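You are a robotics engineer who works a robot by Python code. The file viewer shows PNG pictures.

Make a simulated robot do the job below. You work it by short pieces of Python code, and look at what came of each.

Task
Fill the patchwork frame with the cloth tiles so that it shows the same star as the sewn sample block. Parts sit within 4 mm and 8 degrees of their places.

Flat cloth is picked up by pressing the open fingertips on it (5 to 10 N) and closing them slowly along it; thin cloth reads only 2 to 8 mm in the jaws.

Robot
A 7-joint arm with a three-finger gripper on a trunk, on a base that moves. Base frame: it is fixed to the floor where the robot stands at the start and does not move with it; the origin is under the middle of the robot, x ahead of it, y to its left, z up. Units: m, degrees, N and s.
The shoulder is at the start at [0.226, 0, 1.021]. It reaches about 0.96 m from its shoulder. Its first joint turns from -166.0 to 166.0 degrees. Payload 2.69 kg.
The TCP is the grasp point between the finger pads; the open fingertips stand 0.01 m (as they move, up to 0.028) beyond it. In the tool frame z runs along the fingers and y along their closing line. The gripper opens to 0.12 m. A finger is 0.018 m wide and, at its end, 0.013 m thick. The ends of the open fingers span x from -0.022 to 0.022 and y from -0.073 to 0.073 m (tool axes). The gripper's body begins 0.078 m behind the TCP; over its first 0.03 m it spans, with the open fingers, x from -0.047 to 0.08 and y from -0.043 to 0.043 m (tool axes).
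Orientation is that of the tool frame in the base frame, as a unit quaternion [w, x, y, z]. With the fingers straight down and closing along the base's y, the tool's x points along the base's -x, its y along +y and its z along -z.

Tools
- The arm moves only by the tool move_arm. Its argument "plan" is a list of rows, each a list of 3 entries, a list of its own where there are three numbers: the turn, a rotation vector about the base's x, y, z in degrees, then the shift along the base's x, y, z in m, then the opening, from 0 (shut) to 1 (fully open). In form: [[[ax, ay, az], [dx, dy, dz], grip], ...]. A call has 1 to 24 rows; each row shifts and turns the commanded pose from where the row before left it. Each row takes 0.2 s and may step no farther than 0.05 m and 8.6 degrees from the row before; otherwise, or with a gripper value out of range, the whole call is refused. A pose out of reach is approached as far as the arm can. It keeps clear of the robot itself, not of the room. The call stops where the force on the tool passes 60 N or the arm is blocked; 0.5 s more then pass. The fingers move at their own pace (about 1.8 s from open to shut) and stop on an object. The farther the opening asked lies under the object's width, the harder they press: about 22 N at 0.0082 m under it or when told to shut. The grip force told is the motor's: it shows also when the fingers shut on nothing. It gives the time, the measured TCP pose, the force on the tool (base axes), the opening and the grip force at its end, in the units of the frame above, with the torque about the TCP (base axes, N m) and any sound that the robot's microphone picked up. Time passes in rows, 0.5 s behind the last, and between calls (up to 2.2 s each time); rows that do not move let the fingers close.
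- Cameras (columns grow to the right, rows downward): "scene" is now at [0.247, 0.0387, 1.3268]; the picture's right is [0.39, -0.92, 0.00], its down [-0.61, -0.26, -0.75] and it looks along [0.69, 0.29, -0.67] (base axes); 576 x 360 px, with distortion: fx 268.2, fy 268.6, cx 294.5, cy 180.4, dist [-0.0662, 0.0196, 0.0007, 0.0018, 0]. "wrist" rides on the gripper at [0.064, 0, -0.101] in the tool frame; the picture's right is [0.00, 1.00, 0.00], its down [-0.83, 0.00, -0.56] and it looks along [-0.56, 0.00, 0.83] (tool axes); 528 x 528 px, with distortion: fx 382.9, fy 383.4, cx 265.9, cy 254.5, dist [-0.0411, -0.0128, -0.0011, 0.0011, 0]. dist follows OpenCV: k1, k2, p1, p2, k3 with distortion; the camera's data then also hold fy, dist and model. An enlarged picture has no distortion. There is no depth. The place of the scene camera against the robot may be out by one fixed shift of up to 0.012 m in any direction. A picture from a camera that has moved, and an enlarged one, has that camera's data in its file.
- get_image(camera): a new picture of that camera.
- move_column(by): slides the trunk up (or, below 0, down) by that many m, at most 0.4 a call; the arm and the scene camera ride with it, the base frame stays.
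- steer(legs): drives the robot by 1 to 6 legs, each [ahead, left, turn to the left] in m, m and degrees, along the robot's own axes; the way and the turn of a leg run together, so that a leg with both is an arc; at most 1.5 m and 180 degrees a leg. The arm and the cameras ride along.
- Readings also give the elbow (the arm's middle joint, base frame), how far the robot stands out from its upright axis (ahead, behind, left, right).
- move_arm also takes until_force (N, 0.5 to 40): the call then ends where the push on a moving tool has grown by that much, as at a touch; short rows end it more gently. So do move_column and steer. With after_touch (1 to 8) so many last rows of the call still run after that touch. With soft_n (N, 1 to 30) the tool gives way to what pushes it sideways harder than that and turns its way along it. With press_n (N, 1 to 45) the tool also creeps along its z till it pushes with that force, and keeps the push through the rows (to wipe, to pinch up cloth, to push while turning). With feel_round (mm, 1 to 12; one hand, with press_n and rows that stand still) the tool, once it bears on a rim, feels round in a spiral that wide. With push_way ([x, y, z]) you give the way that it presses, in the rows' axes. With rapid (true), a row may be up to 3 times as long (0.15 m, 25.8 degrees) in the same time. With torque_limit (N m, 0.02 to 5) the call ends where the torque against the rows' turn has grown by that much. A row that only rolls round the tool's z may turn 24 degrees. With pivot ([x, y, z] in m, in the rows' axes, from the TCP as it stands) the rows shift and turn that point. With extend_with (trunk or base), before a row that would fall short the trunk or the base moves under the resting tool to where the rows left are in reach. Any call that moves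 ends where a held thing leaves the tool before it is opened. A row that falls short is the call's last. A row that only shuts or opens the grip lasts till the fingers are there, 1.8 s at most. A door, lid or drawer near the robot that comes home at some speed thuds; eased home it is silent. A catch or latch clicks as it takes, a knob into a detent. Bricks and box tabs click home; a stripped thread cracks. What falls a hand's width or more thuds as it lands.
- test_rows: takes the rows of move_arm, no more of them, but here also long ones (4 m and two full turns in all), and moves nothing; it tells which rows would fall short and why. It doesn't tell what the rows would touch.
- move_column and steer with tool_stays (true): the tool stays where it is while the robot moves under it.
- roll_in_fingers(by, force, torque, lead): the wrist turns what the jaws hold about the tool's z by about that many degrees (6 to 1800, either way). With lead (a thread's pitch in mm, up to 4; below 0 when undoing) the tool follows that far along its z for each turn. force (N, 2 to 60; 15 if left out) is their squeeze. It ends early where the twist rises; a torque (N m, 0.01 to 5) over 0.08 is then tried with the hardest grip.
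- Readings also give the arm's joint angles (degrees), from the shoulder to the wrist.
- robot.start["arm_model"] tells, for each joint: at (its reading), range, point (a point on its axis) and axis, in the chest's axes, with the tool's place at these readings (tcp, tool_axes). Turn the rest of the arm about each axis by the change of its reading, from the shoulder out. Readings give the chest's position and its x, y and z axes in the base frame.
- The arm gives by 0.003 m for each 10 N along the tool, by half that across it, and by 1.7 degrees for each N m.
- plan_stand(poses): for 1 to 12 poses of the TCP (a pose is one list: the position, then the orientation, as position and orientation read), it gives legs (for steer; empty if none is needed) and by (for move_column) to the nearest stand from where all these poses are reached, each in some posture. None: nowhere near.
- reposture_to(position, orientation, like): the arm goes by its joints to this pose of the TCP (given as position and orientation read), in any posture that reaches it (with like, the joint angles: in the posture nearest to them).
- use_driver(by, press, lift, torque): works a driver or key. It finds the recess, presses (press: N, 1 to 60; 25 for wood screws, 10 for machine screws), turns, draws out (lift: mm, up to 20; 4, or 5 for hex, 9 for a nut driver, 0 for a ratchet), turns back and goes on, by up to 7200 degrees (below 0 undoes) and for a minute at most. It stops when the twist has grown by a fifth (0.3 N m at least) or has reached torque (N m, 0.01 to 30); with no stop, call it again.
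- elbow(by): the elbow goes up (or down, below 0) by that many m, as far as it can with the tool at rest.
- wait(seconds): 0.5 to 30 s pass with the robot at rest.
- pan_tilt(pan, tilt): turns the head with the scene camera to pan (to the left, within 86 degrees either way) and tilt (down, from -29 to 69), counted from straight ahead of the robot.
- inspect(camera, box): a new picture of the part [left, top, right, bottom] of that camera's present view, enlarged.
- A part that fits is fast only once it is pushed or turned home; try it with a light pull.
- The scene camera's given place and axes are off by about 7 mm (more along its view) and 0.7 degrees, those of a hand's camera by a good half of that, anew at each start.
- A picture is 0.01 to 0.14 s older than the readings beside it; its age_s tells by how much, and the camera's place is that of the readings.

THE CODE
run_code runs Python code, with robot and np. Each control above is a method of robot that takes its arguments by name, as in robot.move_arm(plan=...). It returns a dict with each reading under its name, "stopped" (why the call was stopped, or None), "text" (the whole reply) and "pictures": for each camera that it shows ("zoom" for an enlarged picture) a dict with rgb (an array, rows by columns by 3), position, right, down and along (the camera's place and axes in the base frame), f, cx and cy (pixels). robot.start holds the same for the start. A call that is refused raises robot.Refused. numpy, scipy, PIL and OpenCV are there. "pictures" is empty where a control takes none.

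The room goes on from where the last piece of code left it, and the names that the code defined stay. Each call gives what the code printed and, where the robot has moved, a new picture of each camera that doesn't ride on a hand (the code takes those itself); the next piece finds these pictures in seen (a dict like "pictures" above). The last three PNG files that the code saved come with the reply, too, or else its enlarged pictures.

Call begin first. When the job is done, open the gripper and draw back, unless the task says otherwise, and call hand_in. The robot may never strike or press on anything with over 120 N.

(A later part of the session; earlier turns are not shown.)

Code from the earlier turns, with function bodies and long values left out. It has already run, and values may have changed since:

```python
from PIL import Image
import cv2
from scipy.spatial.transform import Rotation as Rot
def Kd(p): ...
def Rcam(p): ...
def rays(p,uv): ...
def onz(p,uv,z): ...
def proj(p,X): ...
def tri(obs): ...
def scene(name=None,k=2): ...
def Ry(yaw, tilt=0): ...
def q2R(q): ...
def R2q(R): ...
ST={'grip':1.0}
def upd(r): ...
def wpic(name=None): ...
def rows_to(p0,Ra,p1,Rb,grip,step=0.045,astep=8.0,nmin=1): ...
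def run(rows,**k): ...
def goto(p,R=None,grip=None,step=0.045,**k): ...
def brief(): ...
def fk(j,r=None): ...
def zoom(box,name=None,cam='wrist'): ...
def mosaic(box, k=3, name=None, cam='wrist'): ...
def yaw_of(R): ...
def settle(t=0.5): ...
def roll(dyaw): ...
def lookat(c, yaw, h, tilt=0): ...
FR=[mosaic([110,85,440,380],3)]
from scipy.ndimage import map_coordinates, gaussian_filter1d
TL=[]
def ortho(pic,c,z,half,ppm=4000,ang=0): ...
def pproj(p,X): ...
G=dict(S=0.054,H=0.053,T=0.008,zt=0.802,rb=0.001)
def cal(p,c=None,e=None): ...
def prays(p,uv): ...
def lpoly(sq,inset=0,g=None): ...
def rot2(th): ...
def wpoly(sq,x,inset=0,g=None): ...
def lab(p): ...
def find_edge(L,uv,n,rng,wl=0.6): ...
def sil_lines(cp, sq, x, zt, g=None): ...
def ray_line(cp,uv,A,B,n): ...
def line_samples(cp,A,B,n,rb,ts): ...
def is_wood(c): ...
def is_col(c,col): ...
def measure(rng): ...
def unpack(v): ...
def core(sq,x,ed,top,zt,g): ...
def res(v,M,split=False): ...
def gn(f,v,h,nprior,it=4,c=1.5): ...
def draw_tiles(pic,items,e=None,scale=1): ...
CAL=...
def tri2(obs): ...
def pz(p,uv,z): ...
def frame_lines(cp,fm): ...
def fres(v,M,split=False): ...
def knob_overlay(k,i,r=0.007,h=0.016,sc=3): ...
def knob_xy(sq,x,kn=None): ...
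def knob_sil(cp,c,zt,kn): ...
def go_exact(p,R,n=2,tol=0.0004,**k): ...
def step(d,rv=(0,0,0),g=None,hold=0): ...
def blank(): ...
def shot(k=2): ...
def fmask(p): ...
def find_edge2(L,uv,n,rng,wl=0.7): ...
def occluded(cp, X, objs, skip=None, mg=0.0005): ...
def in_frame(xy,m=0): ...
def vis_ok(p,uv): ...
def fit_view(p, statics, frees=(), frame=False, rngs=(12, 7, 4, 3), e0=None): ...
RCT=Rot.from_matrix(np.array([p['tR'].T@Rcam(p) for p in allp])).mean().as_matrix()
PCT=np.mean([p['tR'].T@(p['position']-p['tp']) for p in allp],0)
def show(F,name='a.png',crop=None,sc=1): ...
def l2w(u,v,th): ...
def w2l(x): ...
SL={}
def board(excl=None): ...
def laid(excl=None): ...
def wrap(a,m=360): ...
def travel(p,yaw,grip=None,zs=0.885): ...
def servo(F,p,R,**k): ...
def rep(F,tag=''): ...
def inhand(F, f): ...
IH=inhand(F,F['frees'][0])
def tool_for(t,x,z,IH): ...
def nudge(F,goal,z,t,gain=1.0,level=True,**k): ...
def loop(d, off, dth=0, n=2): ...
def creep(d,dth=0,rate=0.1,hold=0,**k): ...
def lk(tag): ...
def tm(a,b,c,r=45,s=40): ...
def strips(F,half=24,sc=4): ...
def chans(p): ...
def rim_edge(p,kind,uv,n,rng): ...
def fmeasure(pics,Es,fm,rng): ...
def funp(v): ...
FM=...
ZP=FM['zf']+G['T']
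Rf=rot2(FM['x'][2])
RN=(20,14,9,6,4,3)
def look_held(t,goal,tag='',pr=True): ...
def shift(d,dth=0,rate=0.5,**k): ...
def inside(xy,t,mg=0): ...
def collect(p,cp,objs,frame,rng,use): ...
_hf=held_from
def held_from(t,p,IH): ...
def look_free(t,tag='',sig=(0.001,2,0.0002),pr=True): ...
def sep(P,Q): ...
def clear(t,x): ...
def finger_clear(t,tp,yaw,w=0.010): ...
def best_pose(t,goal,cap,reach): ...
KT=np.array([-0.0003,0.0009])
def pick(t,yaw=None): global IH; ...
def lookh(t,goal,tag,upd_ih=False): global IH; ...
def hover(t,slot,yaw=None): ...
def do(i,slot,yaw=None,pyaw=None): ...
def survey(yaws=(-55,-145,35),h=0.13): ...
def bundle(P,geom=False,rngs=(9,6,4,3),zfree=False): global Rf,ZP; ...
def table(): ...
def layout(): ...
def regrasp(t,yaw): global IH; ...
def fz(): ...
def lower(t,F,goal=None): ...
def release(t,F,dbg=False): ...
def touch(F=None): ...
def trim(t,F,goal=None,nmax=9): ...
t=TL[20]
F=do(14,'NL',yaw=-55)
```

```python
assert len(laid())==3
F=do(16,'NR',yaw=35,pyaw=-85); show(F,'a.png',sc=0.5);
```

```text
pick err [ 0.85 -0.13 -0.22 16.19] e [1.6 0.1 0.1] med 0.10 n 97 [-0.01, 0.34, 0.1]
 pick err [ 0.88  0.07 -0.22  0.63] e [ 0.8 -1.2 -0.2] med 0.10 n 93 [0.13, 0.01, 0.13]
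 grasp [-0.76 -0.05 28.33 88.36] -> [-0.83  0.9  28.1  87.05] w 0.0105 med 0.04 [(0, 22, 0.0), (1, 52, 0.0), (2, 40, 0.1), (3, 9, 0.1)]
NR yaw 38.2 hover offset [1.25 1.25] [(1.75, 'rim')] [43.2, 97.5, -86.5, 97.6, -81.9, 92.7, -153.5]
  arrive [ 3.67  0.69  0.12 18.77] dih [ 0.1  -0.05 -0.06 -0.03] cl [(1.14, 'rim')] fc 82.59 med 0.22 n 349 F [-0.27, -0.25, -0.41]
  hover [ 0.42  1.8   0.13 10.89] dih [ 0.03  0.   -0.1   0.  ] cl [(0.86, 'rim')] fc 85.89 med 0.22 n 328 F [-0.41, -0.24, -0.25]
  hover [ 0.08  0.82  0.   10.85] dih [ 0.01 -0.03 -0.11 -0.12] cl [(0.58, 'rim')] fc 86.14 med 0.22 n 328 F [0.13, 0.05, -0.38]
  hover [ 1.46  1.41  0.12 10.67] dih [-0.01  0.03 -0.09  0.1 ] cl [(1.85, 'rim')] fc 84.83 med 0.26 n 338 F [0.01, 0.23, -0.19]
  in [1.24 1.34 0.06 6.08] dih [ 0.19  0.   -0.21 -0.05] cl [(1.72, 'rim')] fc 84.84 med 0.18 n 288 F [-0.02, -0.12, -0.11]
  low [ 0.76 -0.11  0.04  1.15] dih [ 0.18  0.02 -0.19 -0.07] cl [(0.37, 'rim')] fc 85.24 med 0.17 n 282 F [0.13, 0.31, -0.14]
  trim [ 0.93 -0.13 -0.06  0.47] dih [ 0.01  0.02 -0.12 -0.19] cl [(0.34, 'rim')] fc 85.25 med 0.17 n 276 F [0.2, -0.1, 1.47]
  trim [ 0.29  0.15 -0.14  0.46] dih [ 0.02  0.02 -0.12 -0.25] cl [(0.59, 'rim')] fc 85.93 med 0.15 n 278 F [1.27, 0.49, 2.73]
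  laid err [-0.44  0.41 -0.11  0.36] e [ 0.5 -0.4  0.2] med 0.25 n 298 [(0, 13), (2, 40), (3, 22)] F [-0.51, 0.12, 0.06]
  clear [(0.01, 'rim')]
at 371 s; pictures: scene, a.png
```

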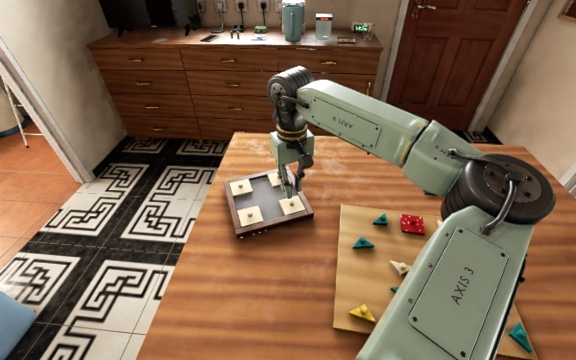

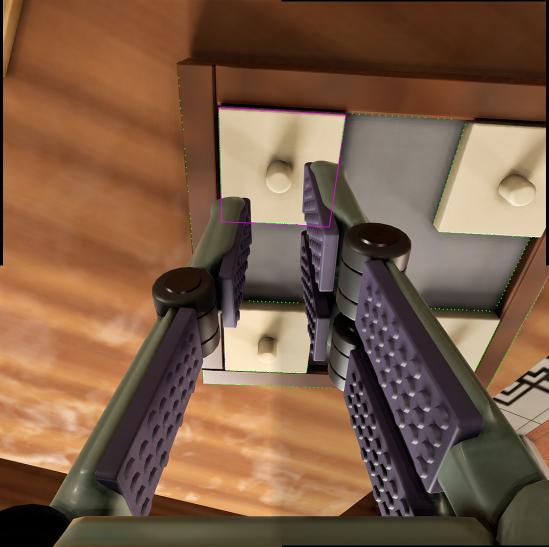

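```python
p=FR[1]; Rt=RCT@Rot.from_rotvec(CAL[3:]).as_matrix(); pt=PCT+RCT@CAL[:3]
for uv,y in (((52,447),-0.0599),((95,592),-0.0599),((1245,337),0.0599),((1197,495),0.0599),((1175,557),0.0599),((1137,685),0.0599)):
    d=Rt@np.r_[(np.array(uv)-[p['cx'],p['cy']])/p['f'],1]; print((pt+d*(y-pt[1])/d[1])*1000)
t=TL[11]; F=pick(t); a=show(F,None,crop=(330,150,800,620))
F=hover(t,'Fc'); b=show(F,None,crop=(330,150,800,620))
print([(m[2],m[3],len(o),round(float(np.median(o)),2)) for m,o in zip(F['M'],F['o']) if m[1] is F['frees'][0]])
Image.fromarray(np.hstack([a,b])).save('a.png')
```

```text
[  8.9477 -59.9      4.9282]
[ -9.1794 -59.9      4.4943]
[22.2913 59.9     3.2858]
[ 4.8507 59.9     2.8655]
[-3.2174 59.9     3.2875]
[-20.818   59.9      2.7237]
 pick err [-0.51 -1.02  0.05 17.34] e [ 0.2 -0.5 -0.2] med 0.18 n 225 [-0.39, -0.24, 0.0]
 pick err [0.57 1.16 0.07 0.8 ] e [-0.9 -0.2 -0.2] med 0.14 n 165 [0.29, -0.1, -0.24]
 pick err [0.23 0.22 0.05 0.82] e [-0.3 -0.7  0.2] med 0.13 n 175 [-0.07, -0.23, 0.02]
 pick err [-0.08 -0.7   0.05 -0.2 ] e [ 0.8 -0.3 -0.4] med 0.13 n 165 [-0.1, -0.09, 0.18]
 grasp [  0.18   0.6   27.5  -90.05] -> [  0.16   1.25  27.44 -87.95] w 0.0099 med 0.11 [(0, 3, 0.1), (1, 2, 0.1), (2, 29, 0.0)]
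Fc yaw -56.8 hover offset [-1.25 -0.25] [(1.75, 'rim'), (1.95, 'FR'), (1.98, 'FL')] [20.4, 101.2, -95.2, 69.6, -77.6, 89.0, -64.3]
  arrive [-1.33 -1.92 -0.29 17.83] dih [0.01 0.04 0.01 0.09] cl [(0.24, 'FR'), (1.69, 'rim')] fc 31.38 med 0.17 n 212 F [-0.18, -0.23, -0.17]
  hover [-0.53  0.04 -0.33 10.85] dih [-0.   -0.01  0.   -0.04] cl [(0.87, 'rim'), (1.74, 'FL')] fc 33.48 med 0.18 n 193 F [0.12, 0.07, 0.1]
  hover [-1.62 -0.32  0.01 10.92] dih [-0.    0.02  0.01  0.01] cl [(1.88, 'FR'), (2.04, 'FL')] fc 32.7 med 0.22 n 207 F [0.36, -0.14, 0.27]
[(0, np.True_, 3, -0.0), (2, np.False_, 29, 0.01)]
at 394 s; pictures: scene, a.png
```

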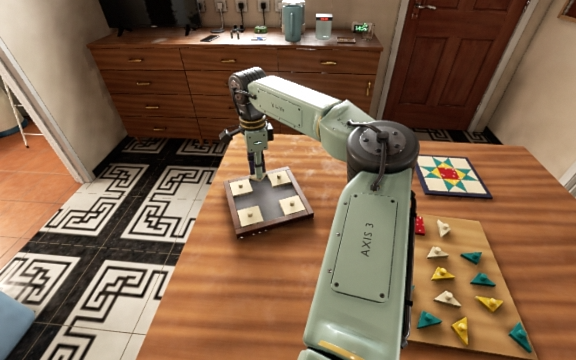

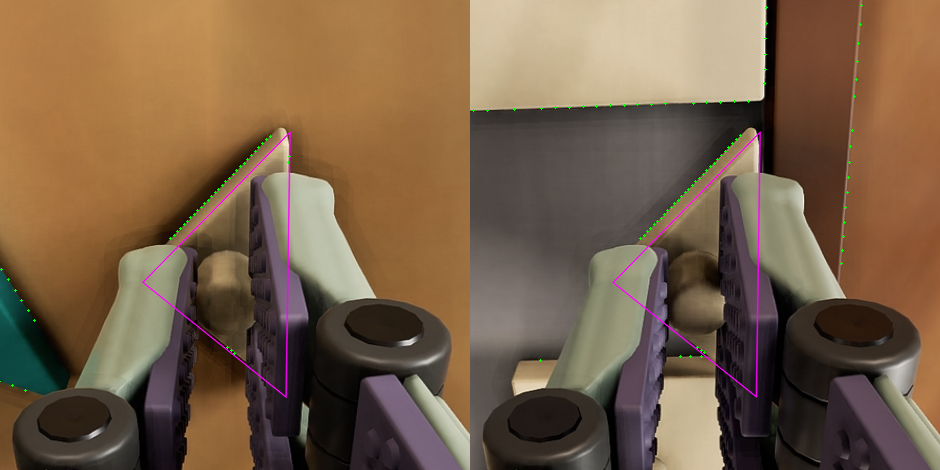

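```python
KT=np.array([0.0,0.001])
F=lower(t,F); F=release(t,F,True); show(F,'a.png',crop=(200,0,950,650),sc=0.8);
```

```text
in [-0.67 -0.24 -0.08  5.83] dih [ 0.03  0.    0.01 -0.07] cl [(1.14, 'rim'), (1.94, 'FR')] fc 33.17 med 0.19 n 192 F [-0.31, -0.11, 0.1]
  low [-0.63 -0.2  -0.13  1.4 ] dih [ 0.03  0.04  0.01 -0.12] cl [(1.07, 'rim'), (1.95, 'FL')] fc 33.19 med 0.17 n 183 F [-0.17, -0.31, -0.43]
  trim [ 0.28  0.2  -0.05 -0.07] dih [-0.05  0.06 -0.   -0.01] cl [(0.2, 'rim'), (1.54, 'FL')] fc 34.16 med 0.15 n 183 F [0.26, -0.51, 2.25]
  open err [ 1.25 -1.13 -0.14  0.02] e [ 1.1 -0.  -0.2] med 0.18 n 199 [(0, 10), (2, 23)] F [0.3, -0.01, -0.26]
  laid err [-0.17  0.22 -0.19 -0.08] e [ 0.7 -0.4  0.2] med 0.17 n 269 [(0, 30), (1, 18), (2, 26)] F [0.22, -0.1, -0.22]
  clear [(0.58, 'rim'), (1.54, 'FL'), (2.39, 'FR')]
at 411 s; pictures: scene, a.png
```

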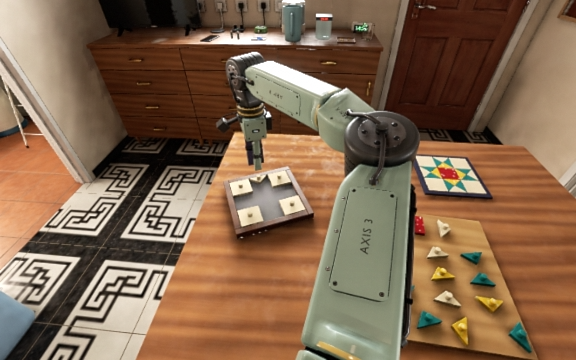

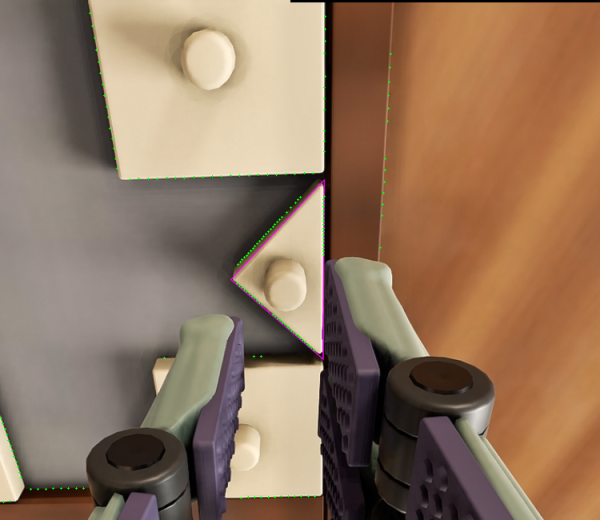

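```python
F=do(13,'Lc'); a=show(F,None,crop=(200,0,950,650),sc=0.6)
F=do(6,'Nc'); b=show(F,None,crop=(200,0,950,650),sc=0.6)
Image.fromarray(np.hstack([a,b])).save('a.png')
```

```text
pick err [ 0.72 -1.39  0.26 16.85] e [-0.8 -0.7 -0.3] med 0.17 n 243 [-0.25, 0.2, 0.04]
 pick err [-0.17  0.64 -0.23  0.1 ] e [-0.8 -0.8  0.5] med 0.20 n 167 [0.22, -0.15, -0.45]
 grasp [  0.61   0.8   27.8  -89.77] -> [  0.53   0.99  27.91 -88.34] w 0.0106 med 0.13 [(1, 3, 0.0), (2, 30, 0.0)]
Lc yaw 33.6 hover offset [ 0.25 -1.  ] [(1.5, 'rim'), (1.56, 'FL'), (1.63, 'NL')] [25.2, 94.6, -84.0, 90.7, -85.0, 96.2, -137.7]
  arrive [ 1.5  -3.72  0.18 19.75] dih [0.1  0.22 0.05 0.21] cl [(0.34, 'FL'), (2.87, 'NL')] fc 29.95 med 0.19 n 197 F [0.06, -0.35, 0.1]
  hover [ 0.69 -1.04  0.22 11.53] dih [-0.03 -0.02  0.02  0.02] cl [(1.15, 'FL'), (1.44, 'rim')] fc 31.97 med 0.17 n 187 F [-0.56, 0.27, -0.13]
  in [ 0.3  -0.84  0.29  7.06] dih [-0.02 -0.02  0.02  0.1 ] cl [(1.2, 'rim'), (1.56, 'FL')] fc 32.45 med 0.18 n 193 F [-0.07, 0.08, 0.16]
  low [0.9  0.21 0.11 0.98] dih [-0.01 -0.01  0.02 -0.09] cl [(0.24, 'rim'), (0.94, 'FL')] fc 32.44 med 0.19 n 187 F [-0.02, 0.17, -0.21]
  trim [-0.6  -0.47 -0.02 -0.11] dih [-0.03  0.    0.02 -0.21] cl [(0.78, 'NL'), (0.96, 'rim')] fc 33.41 med 0.21 n 189 F [-0.57, -0.01, 2.08]
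  trim [ 0.46  0.17 -0.12 -0.15] dih [-0.01  0.01  0.02 -0.33] cl [(0.28, 'rim'), (1.33, 'FL')] fc 32.78 med 0.21 n 184 F [-0.29, -0.51, 2.49]
  trim [ 0.06  0.16  0.31 -0.24] dih [-0.13 -0.02 -0.    0.1 ] cl [(0.2, 'rim'), (1.39, 'NL')] fc 33.33 med 0.22 n 186 F [1.16, 0.55, 2.47]
  laid err [-0.21  0.15  0.26 -0.07] e [0.1 0.9 0.2] med 0.12 n 265 [(0, 30), (1, 20), (2, 27)] F [-0.32, 0.02, -0.16]
  clear [(0.23, 'rim'), (1.21, 'NL'), (2.05, 'FL')]
 pick err [ 0.07 -1.75  0.39 16.28] e [ 0.4  0.6 -0.2] med 0.10 n 95 [0.28, 0.2, 0.04]
 pick err [-0.18 -1.7  -0.11  0.14] e [-0.7  0.6 -1.4] med 0.08 n 90 [0.37, 0.42, 0.19]
 pick err [ 0.31 -0.14 -0.11  0.06] e [-0.6 -1.4 -0.3] med 0.10 n 88 [0.09, 0.19, 0.1]
 grasp [ -0.09   1.29  27.77 -89.89] -> [ -0.19   1.25  27.64 -91.3 ] w 0.0097 med 0.06 [(2, 26, 0.0)]
Nc yaw -233.4 hover offset [1.   0.25] [(1.5, 'NL'), (1.5, 'rim'), (1.65, 'NR')] [41.6, 105.8, -92.2, 104.8, -75.3, 84.1, 125.1]
  arrive [ 1.94 -3.29  0.49 16.72] dih [0.29 0.36 0.06 0.25] cl [(-1.96, 'NR'), (2.21, 'rim')] fc 29.37 med 0.16 n 205 F [-0.27, -0.06, -0.21]
  hover [ 1.19 -0.37 -0.3  11.73] dih [-0.27 -0.36 -0.03 -0.28] cl [(1.08, 'NR'), (1.55, 'rim')] fc 32.36 med 0.19 n 204 F [-0.2, -0.18, 0.14]
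  in [ 1.06 -0.45 -0.33  6.28] dih [-0.04 -0.02 -0.   -0.01] cl [(1.0, 'NR'), (1.41, 'rim')] fc 32.32 med 0.21 n 186 F [-0.13, -0.22, -0.26]
  low [ 0.47  0.97 -0.31  1.2 ] dih [-0.05 -0.02 -0.01 -0.02] cl [(0.73, 'NL'), (0.83, 'rim')] fc 33.27 med 0.15 n 173 F [0.16, -0.28, 0.11]
  trim [-0.17 -1.03 -0.37  0.05] dih [-0.    0.01 -0.   -0.05] cl [(0.16, 'rim'), (0.43, 'NR')] fc 32.51 med 0.21 n 175 F [0.18, -0.04, 1.88]
  trim [ 0.1  -0.11 -0.01 -0.06] dih [-0.01 -0.01 -0.   -0.01] cl [(0.6, 'rim'), (1.29, 'NR')] fc 33.11 med 0.18 n 190 F [0.19, 0.08, 2.66]
  laid err [ 0.14 -0.09  0.01 -0.02] e [ 1.2 -1.5  0.4] med 0.16 n 272 [(0, 34), (1, 17), (2, 29)] F [0.26, 0.05, 0.25]
  clear [(0.64, 'rim'), (1.31, 'NR'), (1.85, 'NL')]
at 496 s; pictures: scene, a.png
```

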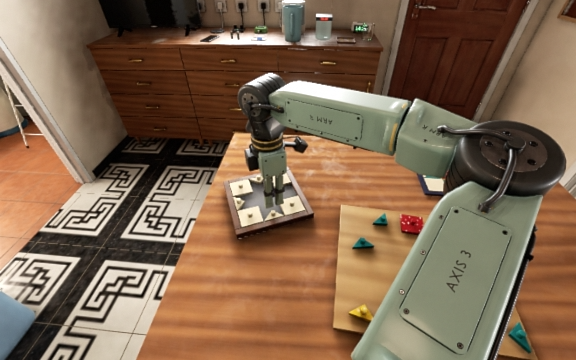

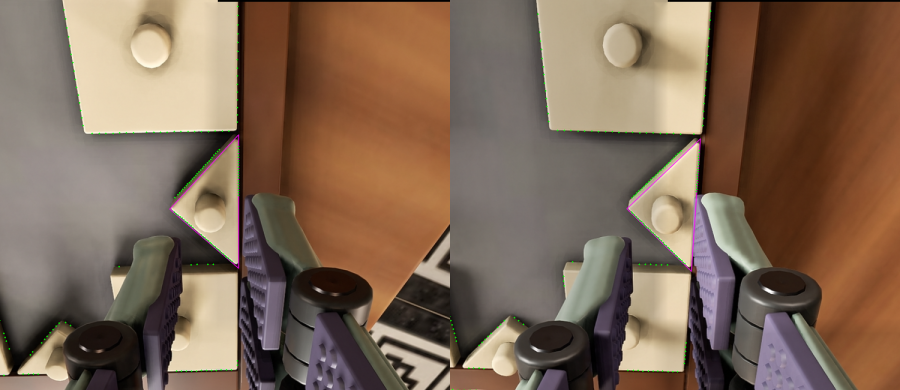

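```python
def pick(t,yaw=None):
    global IH
    if yaw is None:
        yaw=wrap(t['x'][2],90)-90 if t['sq'] else wrap(t['x'][2]+90+145)-145
    kp=knob_xy(t['sq'],t['x'])-Ry(yaw)[:2,:2]@KT; zg=G['zt']+0.0277
    travel(np.r_[kp,0.848],yaw,grip=0.18)
    def lk():
        F=fit_view(shot(),board(),rngs=(16,10,6,4,3)); e=np.r_[(F['tp'][:2]-kp)@Rf*1000,wrap(yaw_of(F['tR'])-yaw),(F['tp'][2]-zg)*1000]
        print(' pick',e.round(2),'e',(F['e'][:3]*1000).round(1),'med %.2f n %d'%(F['med'],F['n']),'Fz',fz()); ST['F']=F
        assert F['med']<0.5 and F['n']>12 and abs(F['e'][:3]).max()<0.005,'bad board fit'
        return F,e
    F,e=lk()
    shift([-e[0],-e[1],0],-e[2],rate=2); shift([0,0,-e[3]+0.3],rate=3,until_force=4); F,e=lk()
    for i in range(4):
        ih0=inhand(F,t)
        if abs(ih0[0])<0.55 and abs(ih0[1]-1)<1.2 and -0.8<e[3]<0.9: break
        shift([-0.7*e[0],-0.7*e[1],-0.7*e[3]],rate=1,until_force=4); F,e=lk()
    ih0=inhand(F,t)
    step([0,0,0],g=0.02); settle(); assert 0.008<ST['r']['width']<0.012,ST['r']['width']
    k=F['tp']+F['tR']@np.r_[ih0[0]/1000-0.00005,KT[1],ih0[2]/1000]; x=t['x'].copy(); x[:2]+=k[:2]-knob_xy(t['sq'],x)
    # the arm has not moved: keep the camera pose of the last fit
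    p=shot()
    for key in ('position','right','down','along'): p[key]=F['p'][key]
    ih1=np.r_[ih0[0]-0.05,KT[1]*1000,ih0[2]-0.08,ih0[3]]
    F=fit_view(p,board(t),[dict(_hf(t,p,ih1),sig=(0.0004,4,0.0001))],rngs=(10,8,5,4,3),e0=F['e']); f=F['frees'][0]; IH=inhand(F,f)
    print(' grasp',ih0.round(2),'->',IH.round(2),'w',ST['r']['width'],'med %.2f'%F['med'],[(m[2],len(o),round(float(np.median(abs(o))),1)) for m,o in zip(F['M'],F['o']) if m[1] is f])
    t['on']='hand'; ST['Fg']=F
    run([[[0,0,0],[0,0,0.004],ST['grip']]]*2+[[[0,0,0],[0,0,0.01],ST['grip']]]*2)
    return F
F=do(17,'Rc')
SV=survey((-145,-55,35)); B=bundle(SV,True); table()
show(B[2],'a.png',sc=0.6);
```

```text
pick [-1.85 -0.74 -0.26 19.19] e [ 0.9 -0.7 -0.1] med 0.07 n 75 Fz 0.34
 pick [ 0.7  -0.36 -0.24  0.06] e [ 0.7 -0.8  0.5] med 0.05 n 52 Fz 0.04
 pick [ 0.68 -0.37 -0.24  0.05] e [ 0.7 -0.8  0.5] med 0.08 n 53 Fz 0.0
 pick [-0.19  0.03 -0.27 -1.03] e [-0.1 -1.  -0.7] med 0.08 n 49 Fz -0.25
 pick [-0.17 -0.04 -0.26 -0.04] e [ 0.5 -0.3  0.6] med 0.06 n 51 Fz 0.1
 grasp [ -0.04   1.15  27.66 -89.74] -> [ -0.     1.32  27.6  -89.18] w 0.0097 med 0.09 [(0, 2, 0.2), (1, 2, 0.1), (2, 29, 0.1)]
Rc yaw -145.5 hover offset [-0.25  1.25] [(1.75, 'rim'), (1.9, 'FR'), (2.11, 'NR')] [35.5, 99.9, -91.4, 83.6, -80.2, 90.1, 23.4]
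  arrive [ 2.04  1.15  0.25 18.01] dih [-0.01  0.08  0.01  0.09] cl [(-0.42, 'FR'), (1.53, 'rim')] fc 31.4 med 0.13 n 200 F [-0.34, -0.29, -0.06]
  hover [-1.04  0.49  0.17 11.53] dih [ 0.    0.    0.01 -0.02] cl [(0.91, 'rim'), (1.34, 'NR')] fc 33.39 med 0.09 n 187 F [-0.02, 0.23, -0.05]
  in [-1.1   1.17  0.18  6.2 ] dih [-0.01 -0.01  0.01  0.01] cl [(1.29, 'NR'), (1.58, 'rim')] fc 32.99 med 0.10 n 188 F [0.1, -0.29, 0.09]
  low [-0.71 -0.09  0.15  1.23] dih [-0.01  0.01  0.01 -0.  ] cl [(0.34, 'rim'), (1.68, 'NR')] fc 33.96 med 0.09 n 182 F [-0.1, 0.09, 0.06]
  trim [ 0.23  0.15  0.12 -0.1 ] dih [-0.01  0.02  0.02  0.02] cl [(0.59, 'rim'), (1.4, 'FR')] fc 33.52 med 0.09 n 178 F [-0.07, -0.04, 2.06]
  laid err [ 0.33  0.48 -0.19 -0.1 ] e [ 0.8 -0.4 -0.5] med 0.12 n 262 [(0, 32), (1, 20), (2, 29)] F [0.1, 0.05, 0.1]
  clear [(0.89, 'rim'), (1.35, 'FR'), (2.66, 'NR')]
bundle med 0.11 {'a': 84.78, 'b': 100.84, 'zr': 807.42, 'zf': 799.42} ZP 809.13
Nc [ 0.31  0.03  0.02 -0.  ] [(0.8, 'rim'), (1.29, 'NR')]
FR [-0.05 -0.49 -0.2   0.  ] [(-0.08, 'rim'), (1.35, 'Rc')]
Fc [-0.03  0.15 -0.27  0.  ] [(0.4, 'rim'), (1.61, 'FL')]
Lc [-0.06  0.04  0.3  -0.  ] [(0.32, 'rim'), (1.19, 'NL')]
NL [ 0.42 -0.44 -0.42  0.  ] [(0.72, 'rim'), (1.19, 'Lc')]
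NR [-0.28  0.58 -0.04 -0.  ] [(0.2, 'rim'), (1.29, 'Nc')]
Rc [ 0.41  0.33 -0.22 -0.  ] [(0.73, 'rim'), (1.35, 'FR')]
FL [ 0.12 -0.15  0.02  0.  ] [(0.37, 'rim'), (1.61, 'Fc')]
at 548 s; pictures: scene, a.png
```

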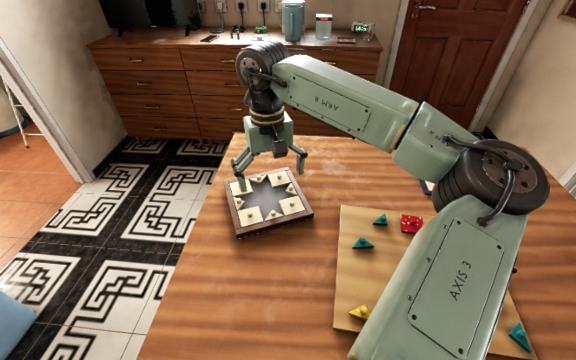

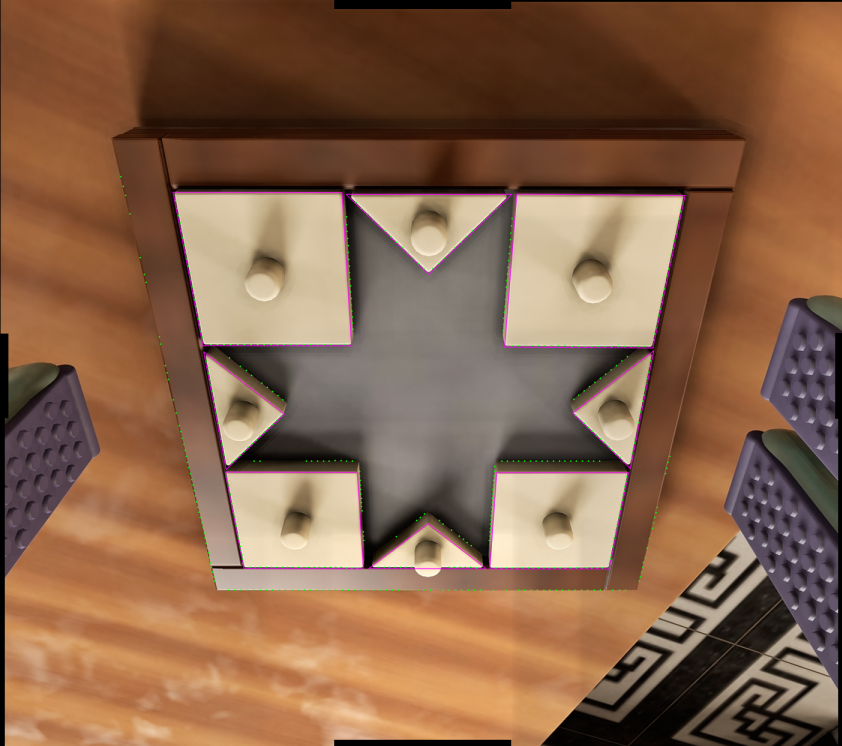

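```python
def batch(L):
    ims=[]
    try:
        for i,s in L:
            F=do(i,s); ims.append(show(F,None,crop=(200,0,950,650),sc=0.6))
    finally:
        if len(ims)<len(L): ims.append(show(ST['F'],None,crop=(200,0,950,650),sc=0.6))
        Image.fromarray(np.hstack(ims)).save('a.png')
batch([(12,'Ft1'),(0,'Ft2')])
```

```text
pick [-1.05 -0.19  0.22 18.46] e [ 0.6 -0.7 -0.8] med 0.12 n 89 Fz 0.32
 pick [ 0.07 -0.99  0.2   1.16] e [-0.9 -1.1  0.2] med 0.08 n 72 Fz -0.24
 pick [ 0.36 -0.16  0.18  0.05] e [-0.1 -0.1  0.7] med 0.12 n 66 Fz -0.07
 grasp [  0.13   0.51  27.75 -90.18] -> [ -0.27   1.17  27.66 -92.  ] w 0.01 med 0.08 [(0, 6, 0.0), (2, 30, 0.0)]
Ft1 yaw -142.7 hover offset [-1.75  0.5 ] [(1.84, 'Fc'), (1.86, 'FR'), (2.75, 'rim')] [24.1, 101.6, -94.9, 73.5, -77.6, 88.3, 21.0]
  arrive [-0.25 -1.34  0.3  19.39] dih [ 0.11  0.11  0.01 -0.1 ] cl [(-0.13, 'FR'), (1.2, 'rim')] fc 2.5 med 0.15 n 342 F [-0.09, -0.18, -0.12]
  hover [-1.47  0.51  0.21 12.2 ] dih [ 0.01 -0.   -0.   -0.05] cl [(1.55, 'Fc'), (1.77, 'FR')] fc 3.66 med 0.15 n 344 F [0.32, 0.21, -0.3]
  in [-1.93  1.    0.2   6.12] dih [-0.01 -0.02 -0.   -0.02] cl [(1.53, 'Fc'), (2.26, 'FR')] fc 4.09 med 0.17 n 302 F [0.05, -0.2, 0.03]
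  low [-0.75 -0.4   0.2   0.8 ] dih [-0.04 -0.04 -0.   -0.  ] cl [(0.86, 'FR'), (1.68, 'Fc')] fc 2.93 med 0.19 n 293 F [0.25, 0.05, -0.26]
  trim [-0.07  0.23  0.08 -0.17] dih [-0.04 -0.04 -0.01 -0.08] cl [(0.81, 'Fc'), (1.06, 'rim')] fc 2.2 med 0.20 n 296 F [0.58, 0.45, 2.87]
  laid err [ 0.04  0.3   0.25 -0.  ] e [ 1.3 -0.4 -0.3] med 0.13 n 322 [(0, 32), (1, 17)] F [0.04, 0.22, 0.5]
  clear [(0.6, 'Fc'), (0.92, 'rim'), (1.54, 'FR'), (29.49, 'FL')]
 pick [ 0.59 -0.09 -0.1  19.7 ] e [-0.1 -0.5 -0.1] med 0.11 n 83 Fz -0.04
 pick [-0.04  0.29 -0.08  0.79] e [-1.  -0.7 -0.2] med 0.13 n 64 Fz -0.19
 grasp [  0.33   1.07  28.49 -89.92] -> [  0.41   1.    28.42 -87.94] w 0.0101 med 0.12 [(0, 2, 0.2), (1, 3, 0.1), (2, 30, 0.0)]
Ft2 yaw 33.2 hover offset [-1.75 -0.75] [(1.51, 'Fc'), (1.55, 'FL'), (1.74, 'Ft1')] [21.6, 95.7, -86.2, 74.4, -85.5, 95.5, -150.4]
  arrive [-0.7  -2.58  0.03 18.64] dih [ 0.1   0.08  0.01 -0.17] cl [(-0.53, 'Fc'), (-0.3, 'Ft1')] fc 2.01 med 0.11 n 283 F [-0.05, 0.17, -0.28]
  hover [-1.79 -0.74 -0.14 11.77] dih [ 0.1   0.05 -0.05 -0.17] cl [(1.48, 'FL'), (1.57, 'Fc')] fc 3.07 med 0.14 n 264 F [0.25, -0.2, -0.22]
  in [-1.89 -1.37  0.15  5.97] dih [-0.13 -0.02 -0.02  0.3 ] cl [(1.14, 'Fc'), (1.37, 'Ft1')] fc 3.26 med 0.10 n 257 F [0.01, 0.01, -0.07]
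  low [-0.67 -0.68  0.18  1.14] dih [-0.23 -0.06 -0.03  0.33] cl [(0.76, 'Fc'), (0.99, 'Ft1')] fc 2.19 med 0.10 n 237 F [0.14, -0.06, -0.04]
  trim [-0.29  0.35  0.01 -0.45] dih [-0.32  0.   -0.06  0.15] cl [(0.46, 'FL'), (1.25, 'Fc')] fc 1.94 med 0.12 n 233 F [-0.02, -0.32, 1.16]
  laid err [-0.25  0.45 -1.5   0.18] e [ 1.6 -0.2  0.6] med 0.16 n 312 [(0, 31), (1, 15), (2, 19)] F [0.33, -0.21, 0.18]
  clear [(-0.36, 'FL'), (0.81, 'Fc'), (1.02, 'rim'), (1.89, 'Ft1')]
at 625 s; pictures: scene, a.png
```

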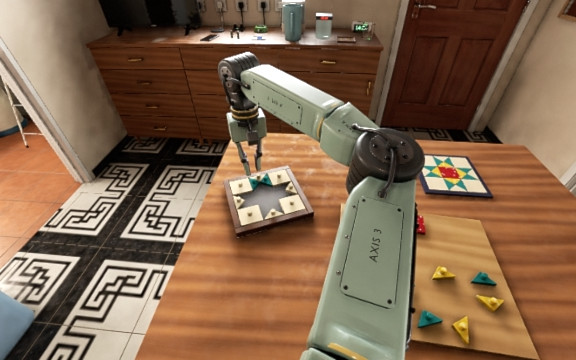

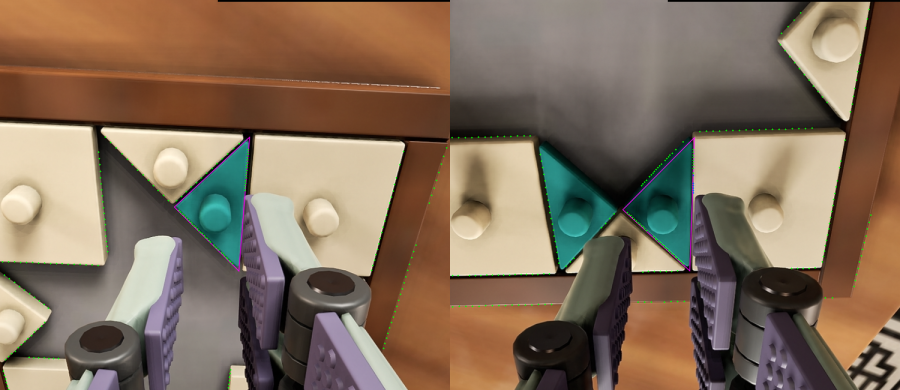

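```python
F=ST['F']; a=cv2.resize(F['p']['rgb'][200:480,440:680],None,fx=2.5,fy=2.5,interpolation=cv2.INTER_CUBIC); b=a.copy()
for m,o in zip(F['M'],F['o']):
    for q in m[4]: cv2.circle(b,tuple(np.round((q-[440,200]+0.5)*2.5-0.5).astype(int)),2,(255,0,255) if m[1] is F['frees'][0] else (255,255,0),-1)
Image.fromarray(np.hstack([a,b])).save('a.png')
print([(m[2],m[3],len(o),np.round(o[[0,len(o)//2,-1]],1)) for m,o in zip(F['M'],F['o']) if m[1] is F['frees'][0]])
```

```text
[(0, np.True_, 31, array([0.5, 0.2, 0. ])), (1, np.True_, 15, array([ 2.1,  0.8, -0.5])), (2, np.False_, 19, array([ 0.7,  0.6, -0.7]))]
at 625 s; pictures: a.png
```

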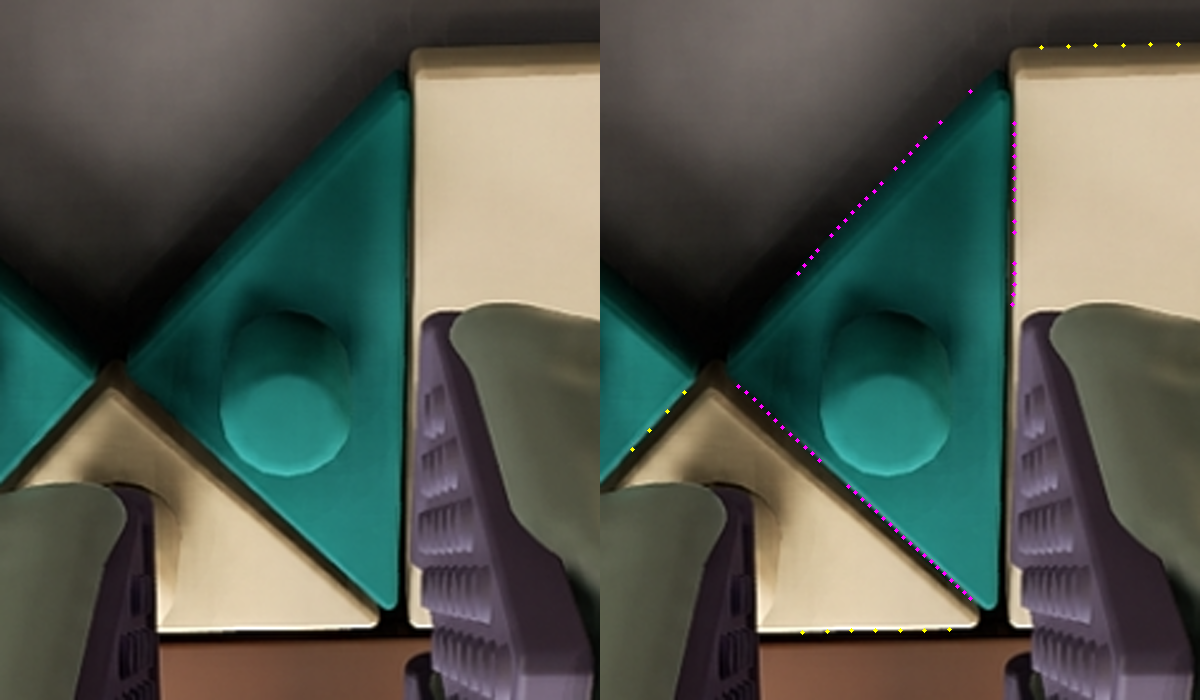

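```python
_fe2=find_edge2
def col_edge(p,col,uv,n,rng):
    C=chans(p)
    if col not in C:
        f=cv2.GaussianBlur(p['rgb'].astype(np.float32),(0,0),0.7); R_,G_,B_=f[...,0],f[...,1],f[...,2]
        C[col]={'teal':np.maximum(G_-R_,0),'yellow':np.maximum(np.minimum(R_,G_)-B_,0),'red':np.maximum(R_-G_,0)}[col]
    s=np.arange(-rng-4,rng+4.01,0.5); P=uv[:,None,:]+s[None,:,None]*n[:,None,:]; tt=np.c_[-n[:,1],n[:,0]]
    y=sum(map_coordinates(C[col],[(P+o*tt[:,None,:])[...,1],(P+o*tt[:,None,:])[...,0]],order=1,mode='nearest') for o in (-2,0,2))/3
    m=-gaussian_filter1d(y,1.3,axis=1,order=1)*2; mm=m*np.exp(-0.5*(s/(rng*1.5))**2)*np.where(np.roll(y,-6,1)<0.5*np.roll(y,6,1),1,0.2); mm[:,:8]=0; mm[:,-8:]=0
    i=mm.argmax(1).clip(8,len(s)-9); k=np.arange(len(i)); a,b,c=m[k,i-1],m[k,i],m[k,i+1]
    off=s[i]+0.5*np.clip(0.5*(a-c)/np.minimum(a-2*b+c,-1e-9),-1,1)
    return uv+off[:,None]*n,(b>=a)&(b>=c)&(b>5)&(y[k,i+6]<0.6*y[k,i-6])&(y[k,i-6]>(25 if col=='teal' else 60))
def collect(p,cp,objs,frame,rng,use):
    M=[]; L=lab(p)
    for t in use:
        if (np.r_[t['x'][:2],t['z']]-cp['position'])@cp['along']<0.06 or np.linalg.norm(t['x'][:2]-cp['position'][:2])>0.24: continue
        for e,(A,B,n,top) in enumerate(sil_lines(cp,t['sq'],t['x'],t['z'])):
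            X,uv,nn=line_samples(cp,A,B,n,G['rb'],np.linspace(0.03,0.97,int(np.linalg.norm(B-A)/(0.001 if t.get('free') else 0.0025))))
            ok=vis_ok(p,uv)
            if ok.sum()<2: continue
            ok&=~occluded(cp,X,objs,t)
            if frame and not top and t['z']<ZP+0.0085:
                if t['col']!='cream': continue
                xy=X[:,:2]+n[:2]*0.008; ok&=in_frame(xy)
                for o in objs:
                    if o is not t and o['z']<ZP+0.0085: ok&=~inside(xy,o,0.002)
            if ok.sum()<2: continue
            r_=min(rng,t.get('rng',99))
            if frame and t['col']!='cream': q,g=col_edge(p,t['col'],uv[ok],nn[ok],r_)
            else:
                q,s,ci,co=find_edge2(L,uv[ok],nn[ok],r_); g=(s>1.5)&is_col(ci,t['col'])
                if frame and top and t['z']<ZP+0.002: g&=ci[:,0]>co[:,0]
            if g.sum()>=2: M.append(('t',t,e,top,q[g]))
    if frame:
        for kind,side,vis,A,B,n,rb in frame_lines(cp,FM):
            if not vis: continue
            X,uv,nn=line_samples(cp,A,B,n,rb,np.linspace(-0.06,1.06,64) if kind=='out' else np.linspace(0.02,0.98,56))
            ok=vis_ok(p,uv)&((X-cp['position'])@cp['along']>0.05)
            if ok.sum()<3: continue
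            ok&=~occluded(cp,X,objs,mg=0.0015 if kind=='fl' else 0.0005)
            if kind!='out':
                X2=X+n*0.003; X2[:,2]=FM['zf']; ok&=~occluded(cp,X2,objs,mg=0.0015)
            if ok.sum()<3: continue
            q,g=rim_edge(p,kind,uv[ok],nn[ok],rng)
            if g.sum()>=3: M.append(('f',(A,B,n,rb),kind,side,q[g]))
    return M
def fit_view(p,statics,frees=(),frame=False,rngs=(12,7,4,3),e0=None):
    frees=[dict(f,free=True) for f in frees]; base=cal(p); c0=base['position']
    x0=[np.r_[f['x'],f['z']] for f in frees]; v=np.zeros(6+4*len(frees))
    if e0 is not None: v[:6]=e0
    def setv(v):
        Re=Rot.from_rotvec(v[3:6]).as_matrix()
        for j,f in enumerate(frees):
            y=x0[j]+v[6+4*j:10+4*j]
            if f.get('ride'):
                P=c0+v[:3]+Re@(y[[0,1,3]]-c0); y=np.array([P[0],P[1],y[2]+np.degrees(v[5]),P[2]])
            f['x']=y[:3]; f['z']=y[3]
        return cal(p,CAL,v[:6])
    sig=np.r_[[0.001]*3,[0.0025]*3,np.array([[f['sig'][0],f['sig'][0],f['sig'][1],f['sig'][2]] for f in frees]).ravel()]
    def rs(v,M,split=False):
        cp=setv(v); out=[]
        for m in M:
            if m[0]=='t':
                t=m[1]; A,B,n=core(t['sq'],t['x'],m[2],m[3],t['z'],G); out.append((ray_line(cp,m[4],A,B,n)-G['rb'])/(0.00015 if m[3] else 0.0003)/t.get('w',1))
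            else:
                A,B,n,rb=m[1]; out.append((ray_line(cp,m[4],A,B,n)-rb)/0.00025)
        return out if split else np.concatenate(out+[v/sig])
    objs=list(statics)+frees
    for it,rng in enumerate(rngs):
        cp=setv(v)
        use=objs if (not frame or it>1) else list(statics)+[f for f in frees if f.get('ride')]
        M=collect(p,cp,objs,frame,rng,use)
        v,f=gn(lambda v:rs(v,M),v,sig*1e-3,len(v),it=1,c=1.0)
    o=rs(v,M,True); cp=setv(v); Re=Rot.from_rotvec(v[3:6]).as_matrix()
    tR=Rcam(base)@Rot.from_rotvec(-CAL[3:6]).as_matrix()@RCT.T
    tp=np.array(p['position'])-tR@PCT
    return dict(p=p,cp=cp,e=v[:6],d=v[6:].reshape(-1,4),frees=frees,objs=objs,M=M,o=o,frame=frame,tp=c0+v[:3]+Re@(tp-c0),tR=Re@tR,
                med=float(np.median(np.abs(np.concatenate(o)))) if o else 9,n=sum(len(a) for a in o))
t=TL[0]; F=look_free(t,'recheck'); t['x']=F['frees'][0]['x'].copy(); print(clear(t,t['x'])[:4])
print([(m[1]['slot'] if m[0]=='t' else 'rim',m[2],len(o),round(float(np.median(o)),1)) for m,o in zip(F['M'],F['o'])])
show(F,'a.png',crop=(200,0,950,650));
```

```text
recheck err [-0.66  0.01 -1.52 -0.01] e [ 1.6 -0.3  0.7] med 0.14 n 296 [(0, 30), (1, 18)] F [0.33, -0.21, 0.18]
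[(0.09, 'FL'), (0.78, 'Fc'), (1.43, 'rim'), (1.85, 'Ft1')]
[('FR', 1, 17, 0.0), ('FR', 2, 20, 0.2), ('FR', 3, 19, 0.2), ('Fc', 1, 7, -0.1), ('Ft1', 1, 19, -0.0), ('Ft1', 2, 7, -0.9), ('Lc', 0, 11, -0.0), ('Lc', 1, 11, -0.1), ('Lc', 2, 4, -0.2), ('Rc', 0, 7, -0.1), ('Rc', 1, 10, -0.1), ('Rc', 2, 11, -0.1), ('FL', 0, 4, 0.4), ('FL', 1, 17, 0.4), ('FL', 2, 18, 0.0), ('Ft2', 0, 30, 0.1), ('Ft2', 1, 18, -0.1), ('rim', 'out', 30, 0.1), ('rim', 'out', 14, -0.5), ('rim', 'out', 22, -0.8)]
at 625 s; pictures: a.png
```

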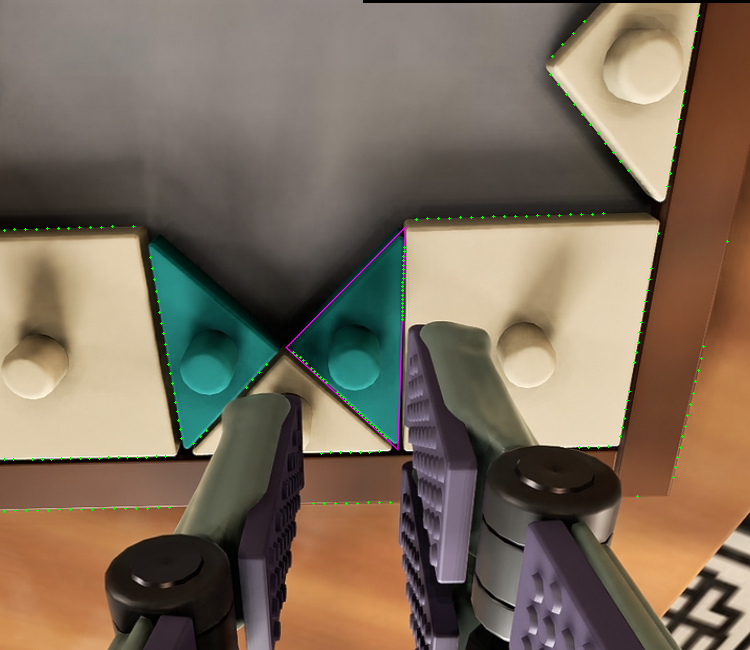

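```python
def room(slot):
    d=dict(sq=SL[slot]['sq']); g=l2w(*SL[slot]['l']); hx,off=best_pose(d,g,1.8,2.0); print(slot,'at goal',clear(d,g)[:3],'best',off,clear(d,hx)[:3])
room('Fy')
batch([(15,'Lt1'),(19,'Lt2')])
```

```text
Fy at goal [(0.19, 'Ft2'), (0.75, 'Ft1'), (0.86, 'Fc')] best [-2.   -0.25] [(1.79, 'Ft2'), (1.99, 'Ft1'), (2.45, 'Fc')]
 pick [-0.22 -1.05 -0.03 17.79] e [-0.4 -0.6 -0.3] med 0.03 n 33 Fz -0.24
 pick [ 0.73  0.12 -0.03  0.66] e [-0.1  0.3  0.1] med 0.03 n 28 Fz -0.3
 grasp [  0.34   1.59  28.36 -89.97] -> [ -0.15   1.13  28.27 -91.55] w 0.0096 med 0.04 [(0, 5, 0.1), (2, 30, 0.0)]
Lt1 yaw -53.2 hover offset [-0.75 -1.75] [(1.68, 'Ft2'), (1.7, 'Lc'), (1.83, 'FL')] [25.1, 95.5, -85.7, 87.4, -84.6, 94.5, -54.3]
  arrive [-0.06 -3.83  0.36 18.67] dih [-0.02  0.2   0.01  0.21] cl [(0.84, 'Ft2'), (1.0, 'FL')] fc 5.77 med 0.11 n 331 F [0.21, -0.02, -0.35]
  hover [ 0.19 -1.69 -0.15 12.13] dih [-0.02 -0.01 -0.    0.01] cl [(0.81, 'Ft2'), (0.82, 'FL')] fc 3.45 med 0.14 n 323 F [-0.02, -0.33, 0.07]
  hover [-0.75 -1.46 -0.15 12.11] dih [-0.01  0.01  0.    0.01] cl [(1.47, 'Lc'), (1.76, 'FL')] fc 3.19 med 0.12 n 336 F [0.38, -0.06, -0.04]
  in [-0.62 -1.3  -0.2   5.13] dih [ 0.01  0.01  0.   -0.03] cl [(1.43, 'Lc'), (1.6, 'FL')] fc 3.08 med 0.16 n 302 F [0.16, 0.08, -0.11]
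  low [ 0.21 -1.06 -0.22  1.66] dih [ 0.    0.   -0.   -0.05] cl [(0.76, 'FL'), (0.82, 'Ft2')] fc 2.85 med 0.15 n 291 F [-0.1, 0.18, -0.1]
  trim [-0.26 -0.47 -0.23 -0.22] dih [-0.02 -0.02 -0.   -0.05] cl [(1.09, 'Lc'), (1.23, 'FL')] fc 2.17 med 0.16 n 287 F [0.13, 0.42, 2.85]
  trim [-0.17 -0.07 -0.29 -0.21] dih [-0.01 -0.02 -0.   -0.1 ] cl [(0.85, 'Lc'), (1.11, 'FL')] fc 1.73 med 0.15 n 295 F [0.19, -0.55, 2.25]
  laid err [ 0.41  0.62 -0.26 -0.01] e [ 0.3 -0.5  0.7] med 0.13 n 343 [(0, 34), (1, 19)] F [0.34, 0.04, -0.2]
  clear [(0.42, 'rim'), (0.55, 'FL'), (0.79, 'Lc'), (1.18, 'Ft2')]
time_s: 674.1
position: [0.9554, 0.3045, 0.8498]
orientation: [0.001, 0.297, 0.955, -0.001]
force: [-0.2, 0.3, 1.3]
wrist_torque: [-0.01, 0.0, -0.03]
width: 0.0217
finger_force: 0.0
joint angles: [69.5, 93.9, -83.8, 98.3, -85.3, 95.5, -106.3]
elbow: [0.6527, 0.1026, 1.0454]
joints allow a turn about the tool's z of: [280.0, -60.0]
trunk travel left (down, up): [-0.598, 0.015]
robot x, y, heading: [0.2198, 0.3556, 9.9]
stands out: [0.764, 0.306, 0.306, 0.389]
chest position: [0.345, 0.3795, 1.019]
chest axes: [[0.9851, 0.172, 0.0], [-0.172, 0.9851, 0.0], [0.0, 0.0, 1.0]]
head pan, tilt: [5.0, 42.1]
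Traceback (most recent call last):
  File "code51", line 5, in batch
    F=do(i,s); ims.append(show(F,None,crop=(200,0,950,650),sc=0.6))
  File "code41", line 99, in do
    pick(t,pyaw); F=hover(t,slot,yaw); F=lower(t,F); return release(t,F)
    ~~~~^^^^^^^^
  File "code50", line 6, in pick
    travel(np.r_[kp,0.848],yaw,grip=0.18)
    ~~~~~~^^^^^^^^^^^^^^^^^^^^^^^^^^^^^^^
  File "code26", line 27, in travel
    if r['stopped'] or np.linalg.norm(ST['p']-p)>0.004: print(r['text']); raise RuntimeError('travel2')
                                                                          ^^^^^^^^^^^^^^^^^^^^^^^^^^^^^
RuntimeError: travel2
at 675 s; pictures: scene, a.png
```

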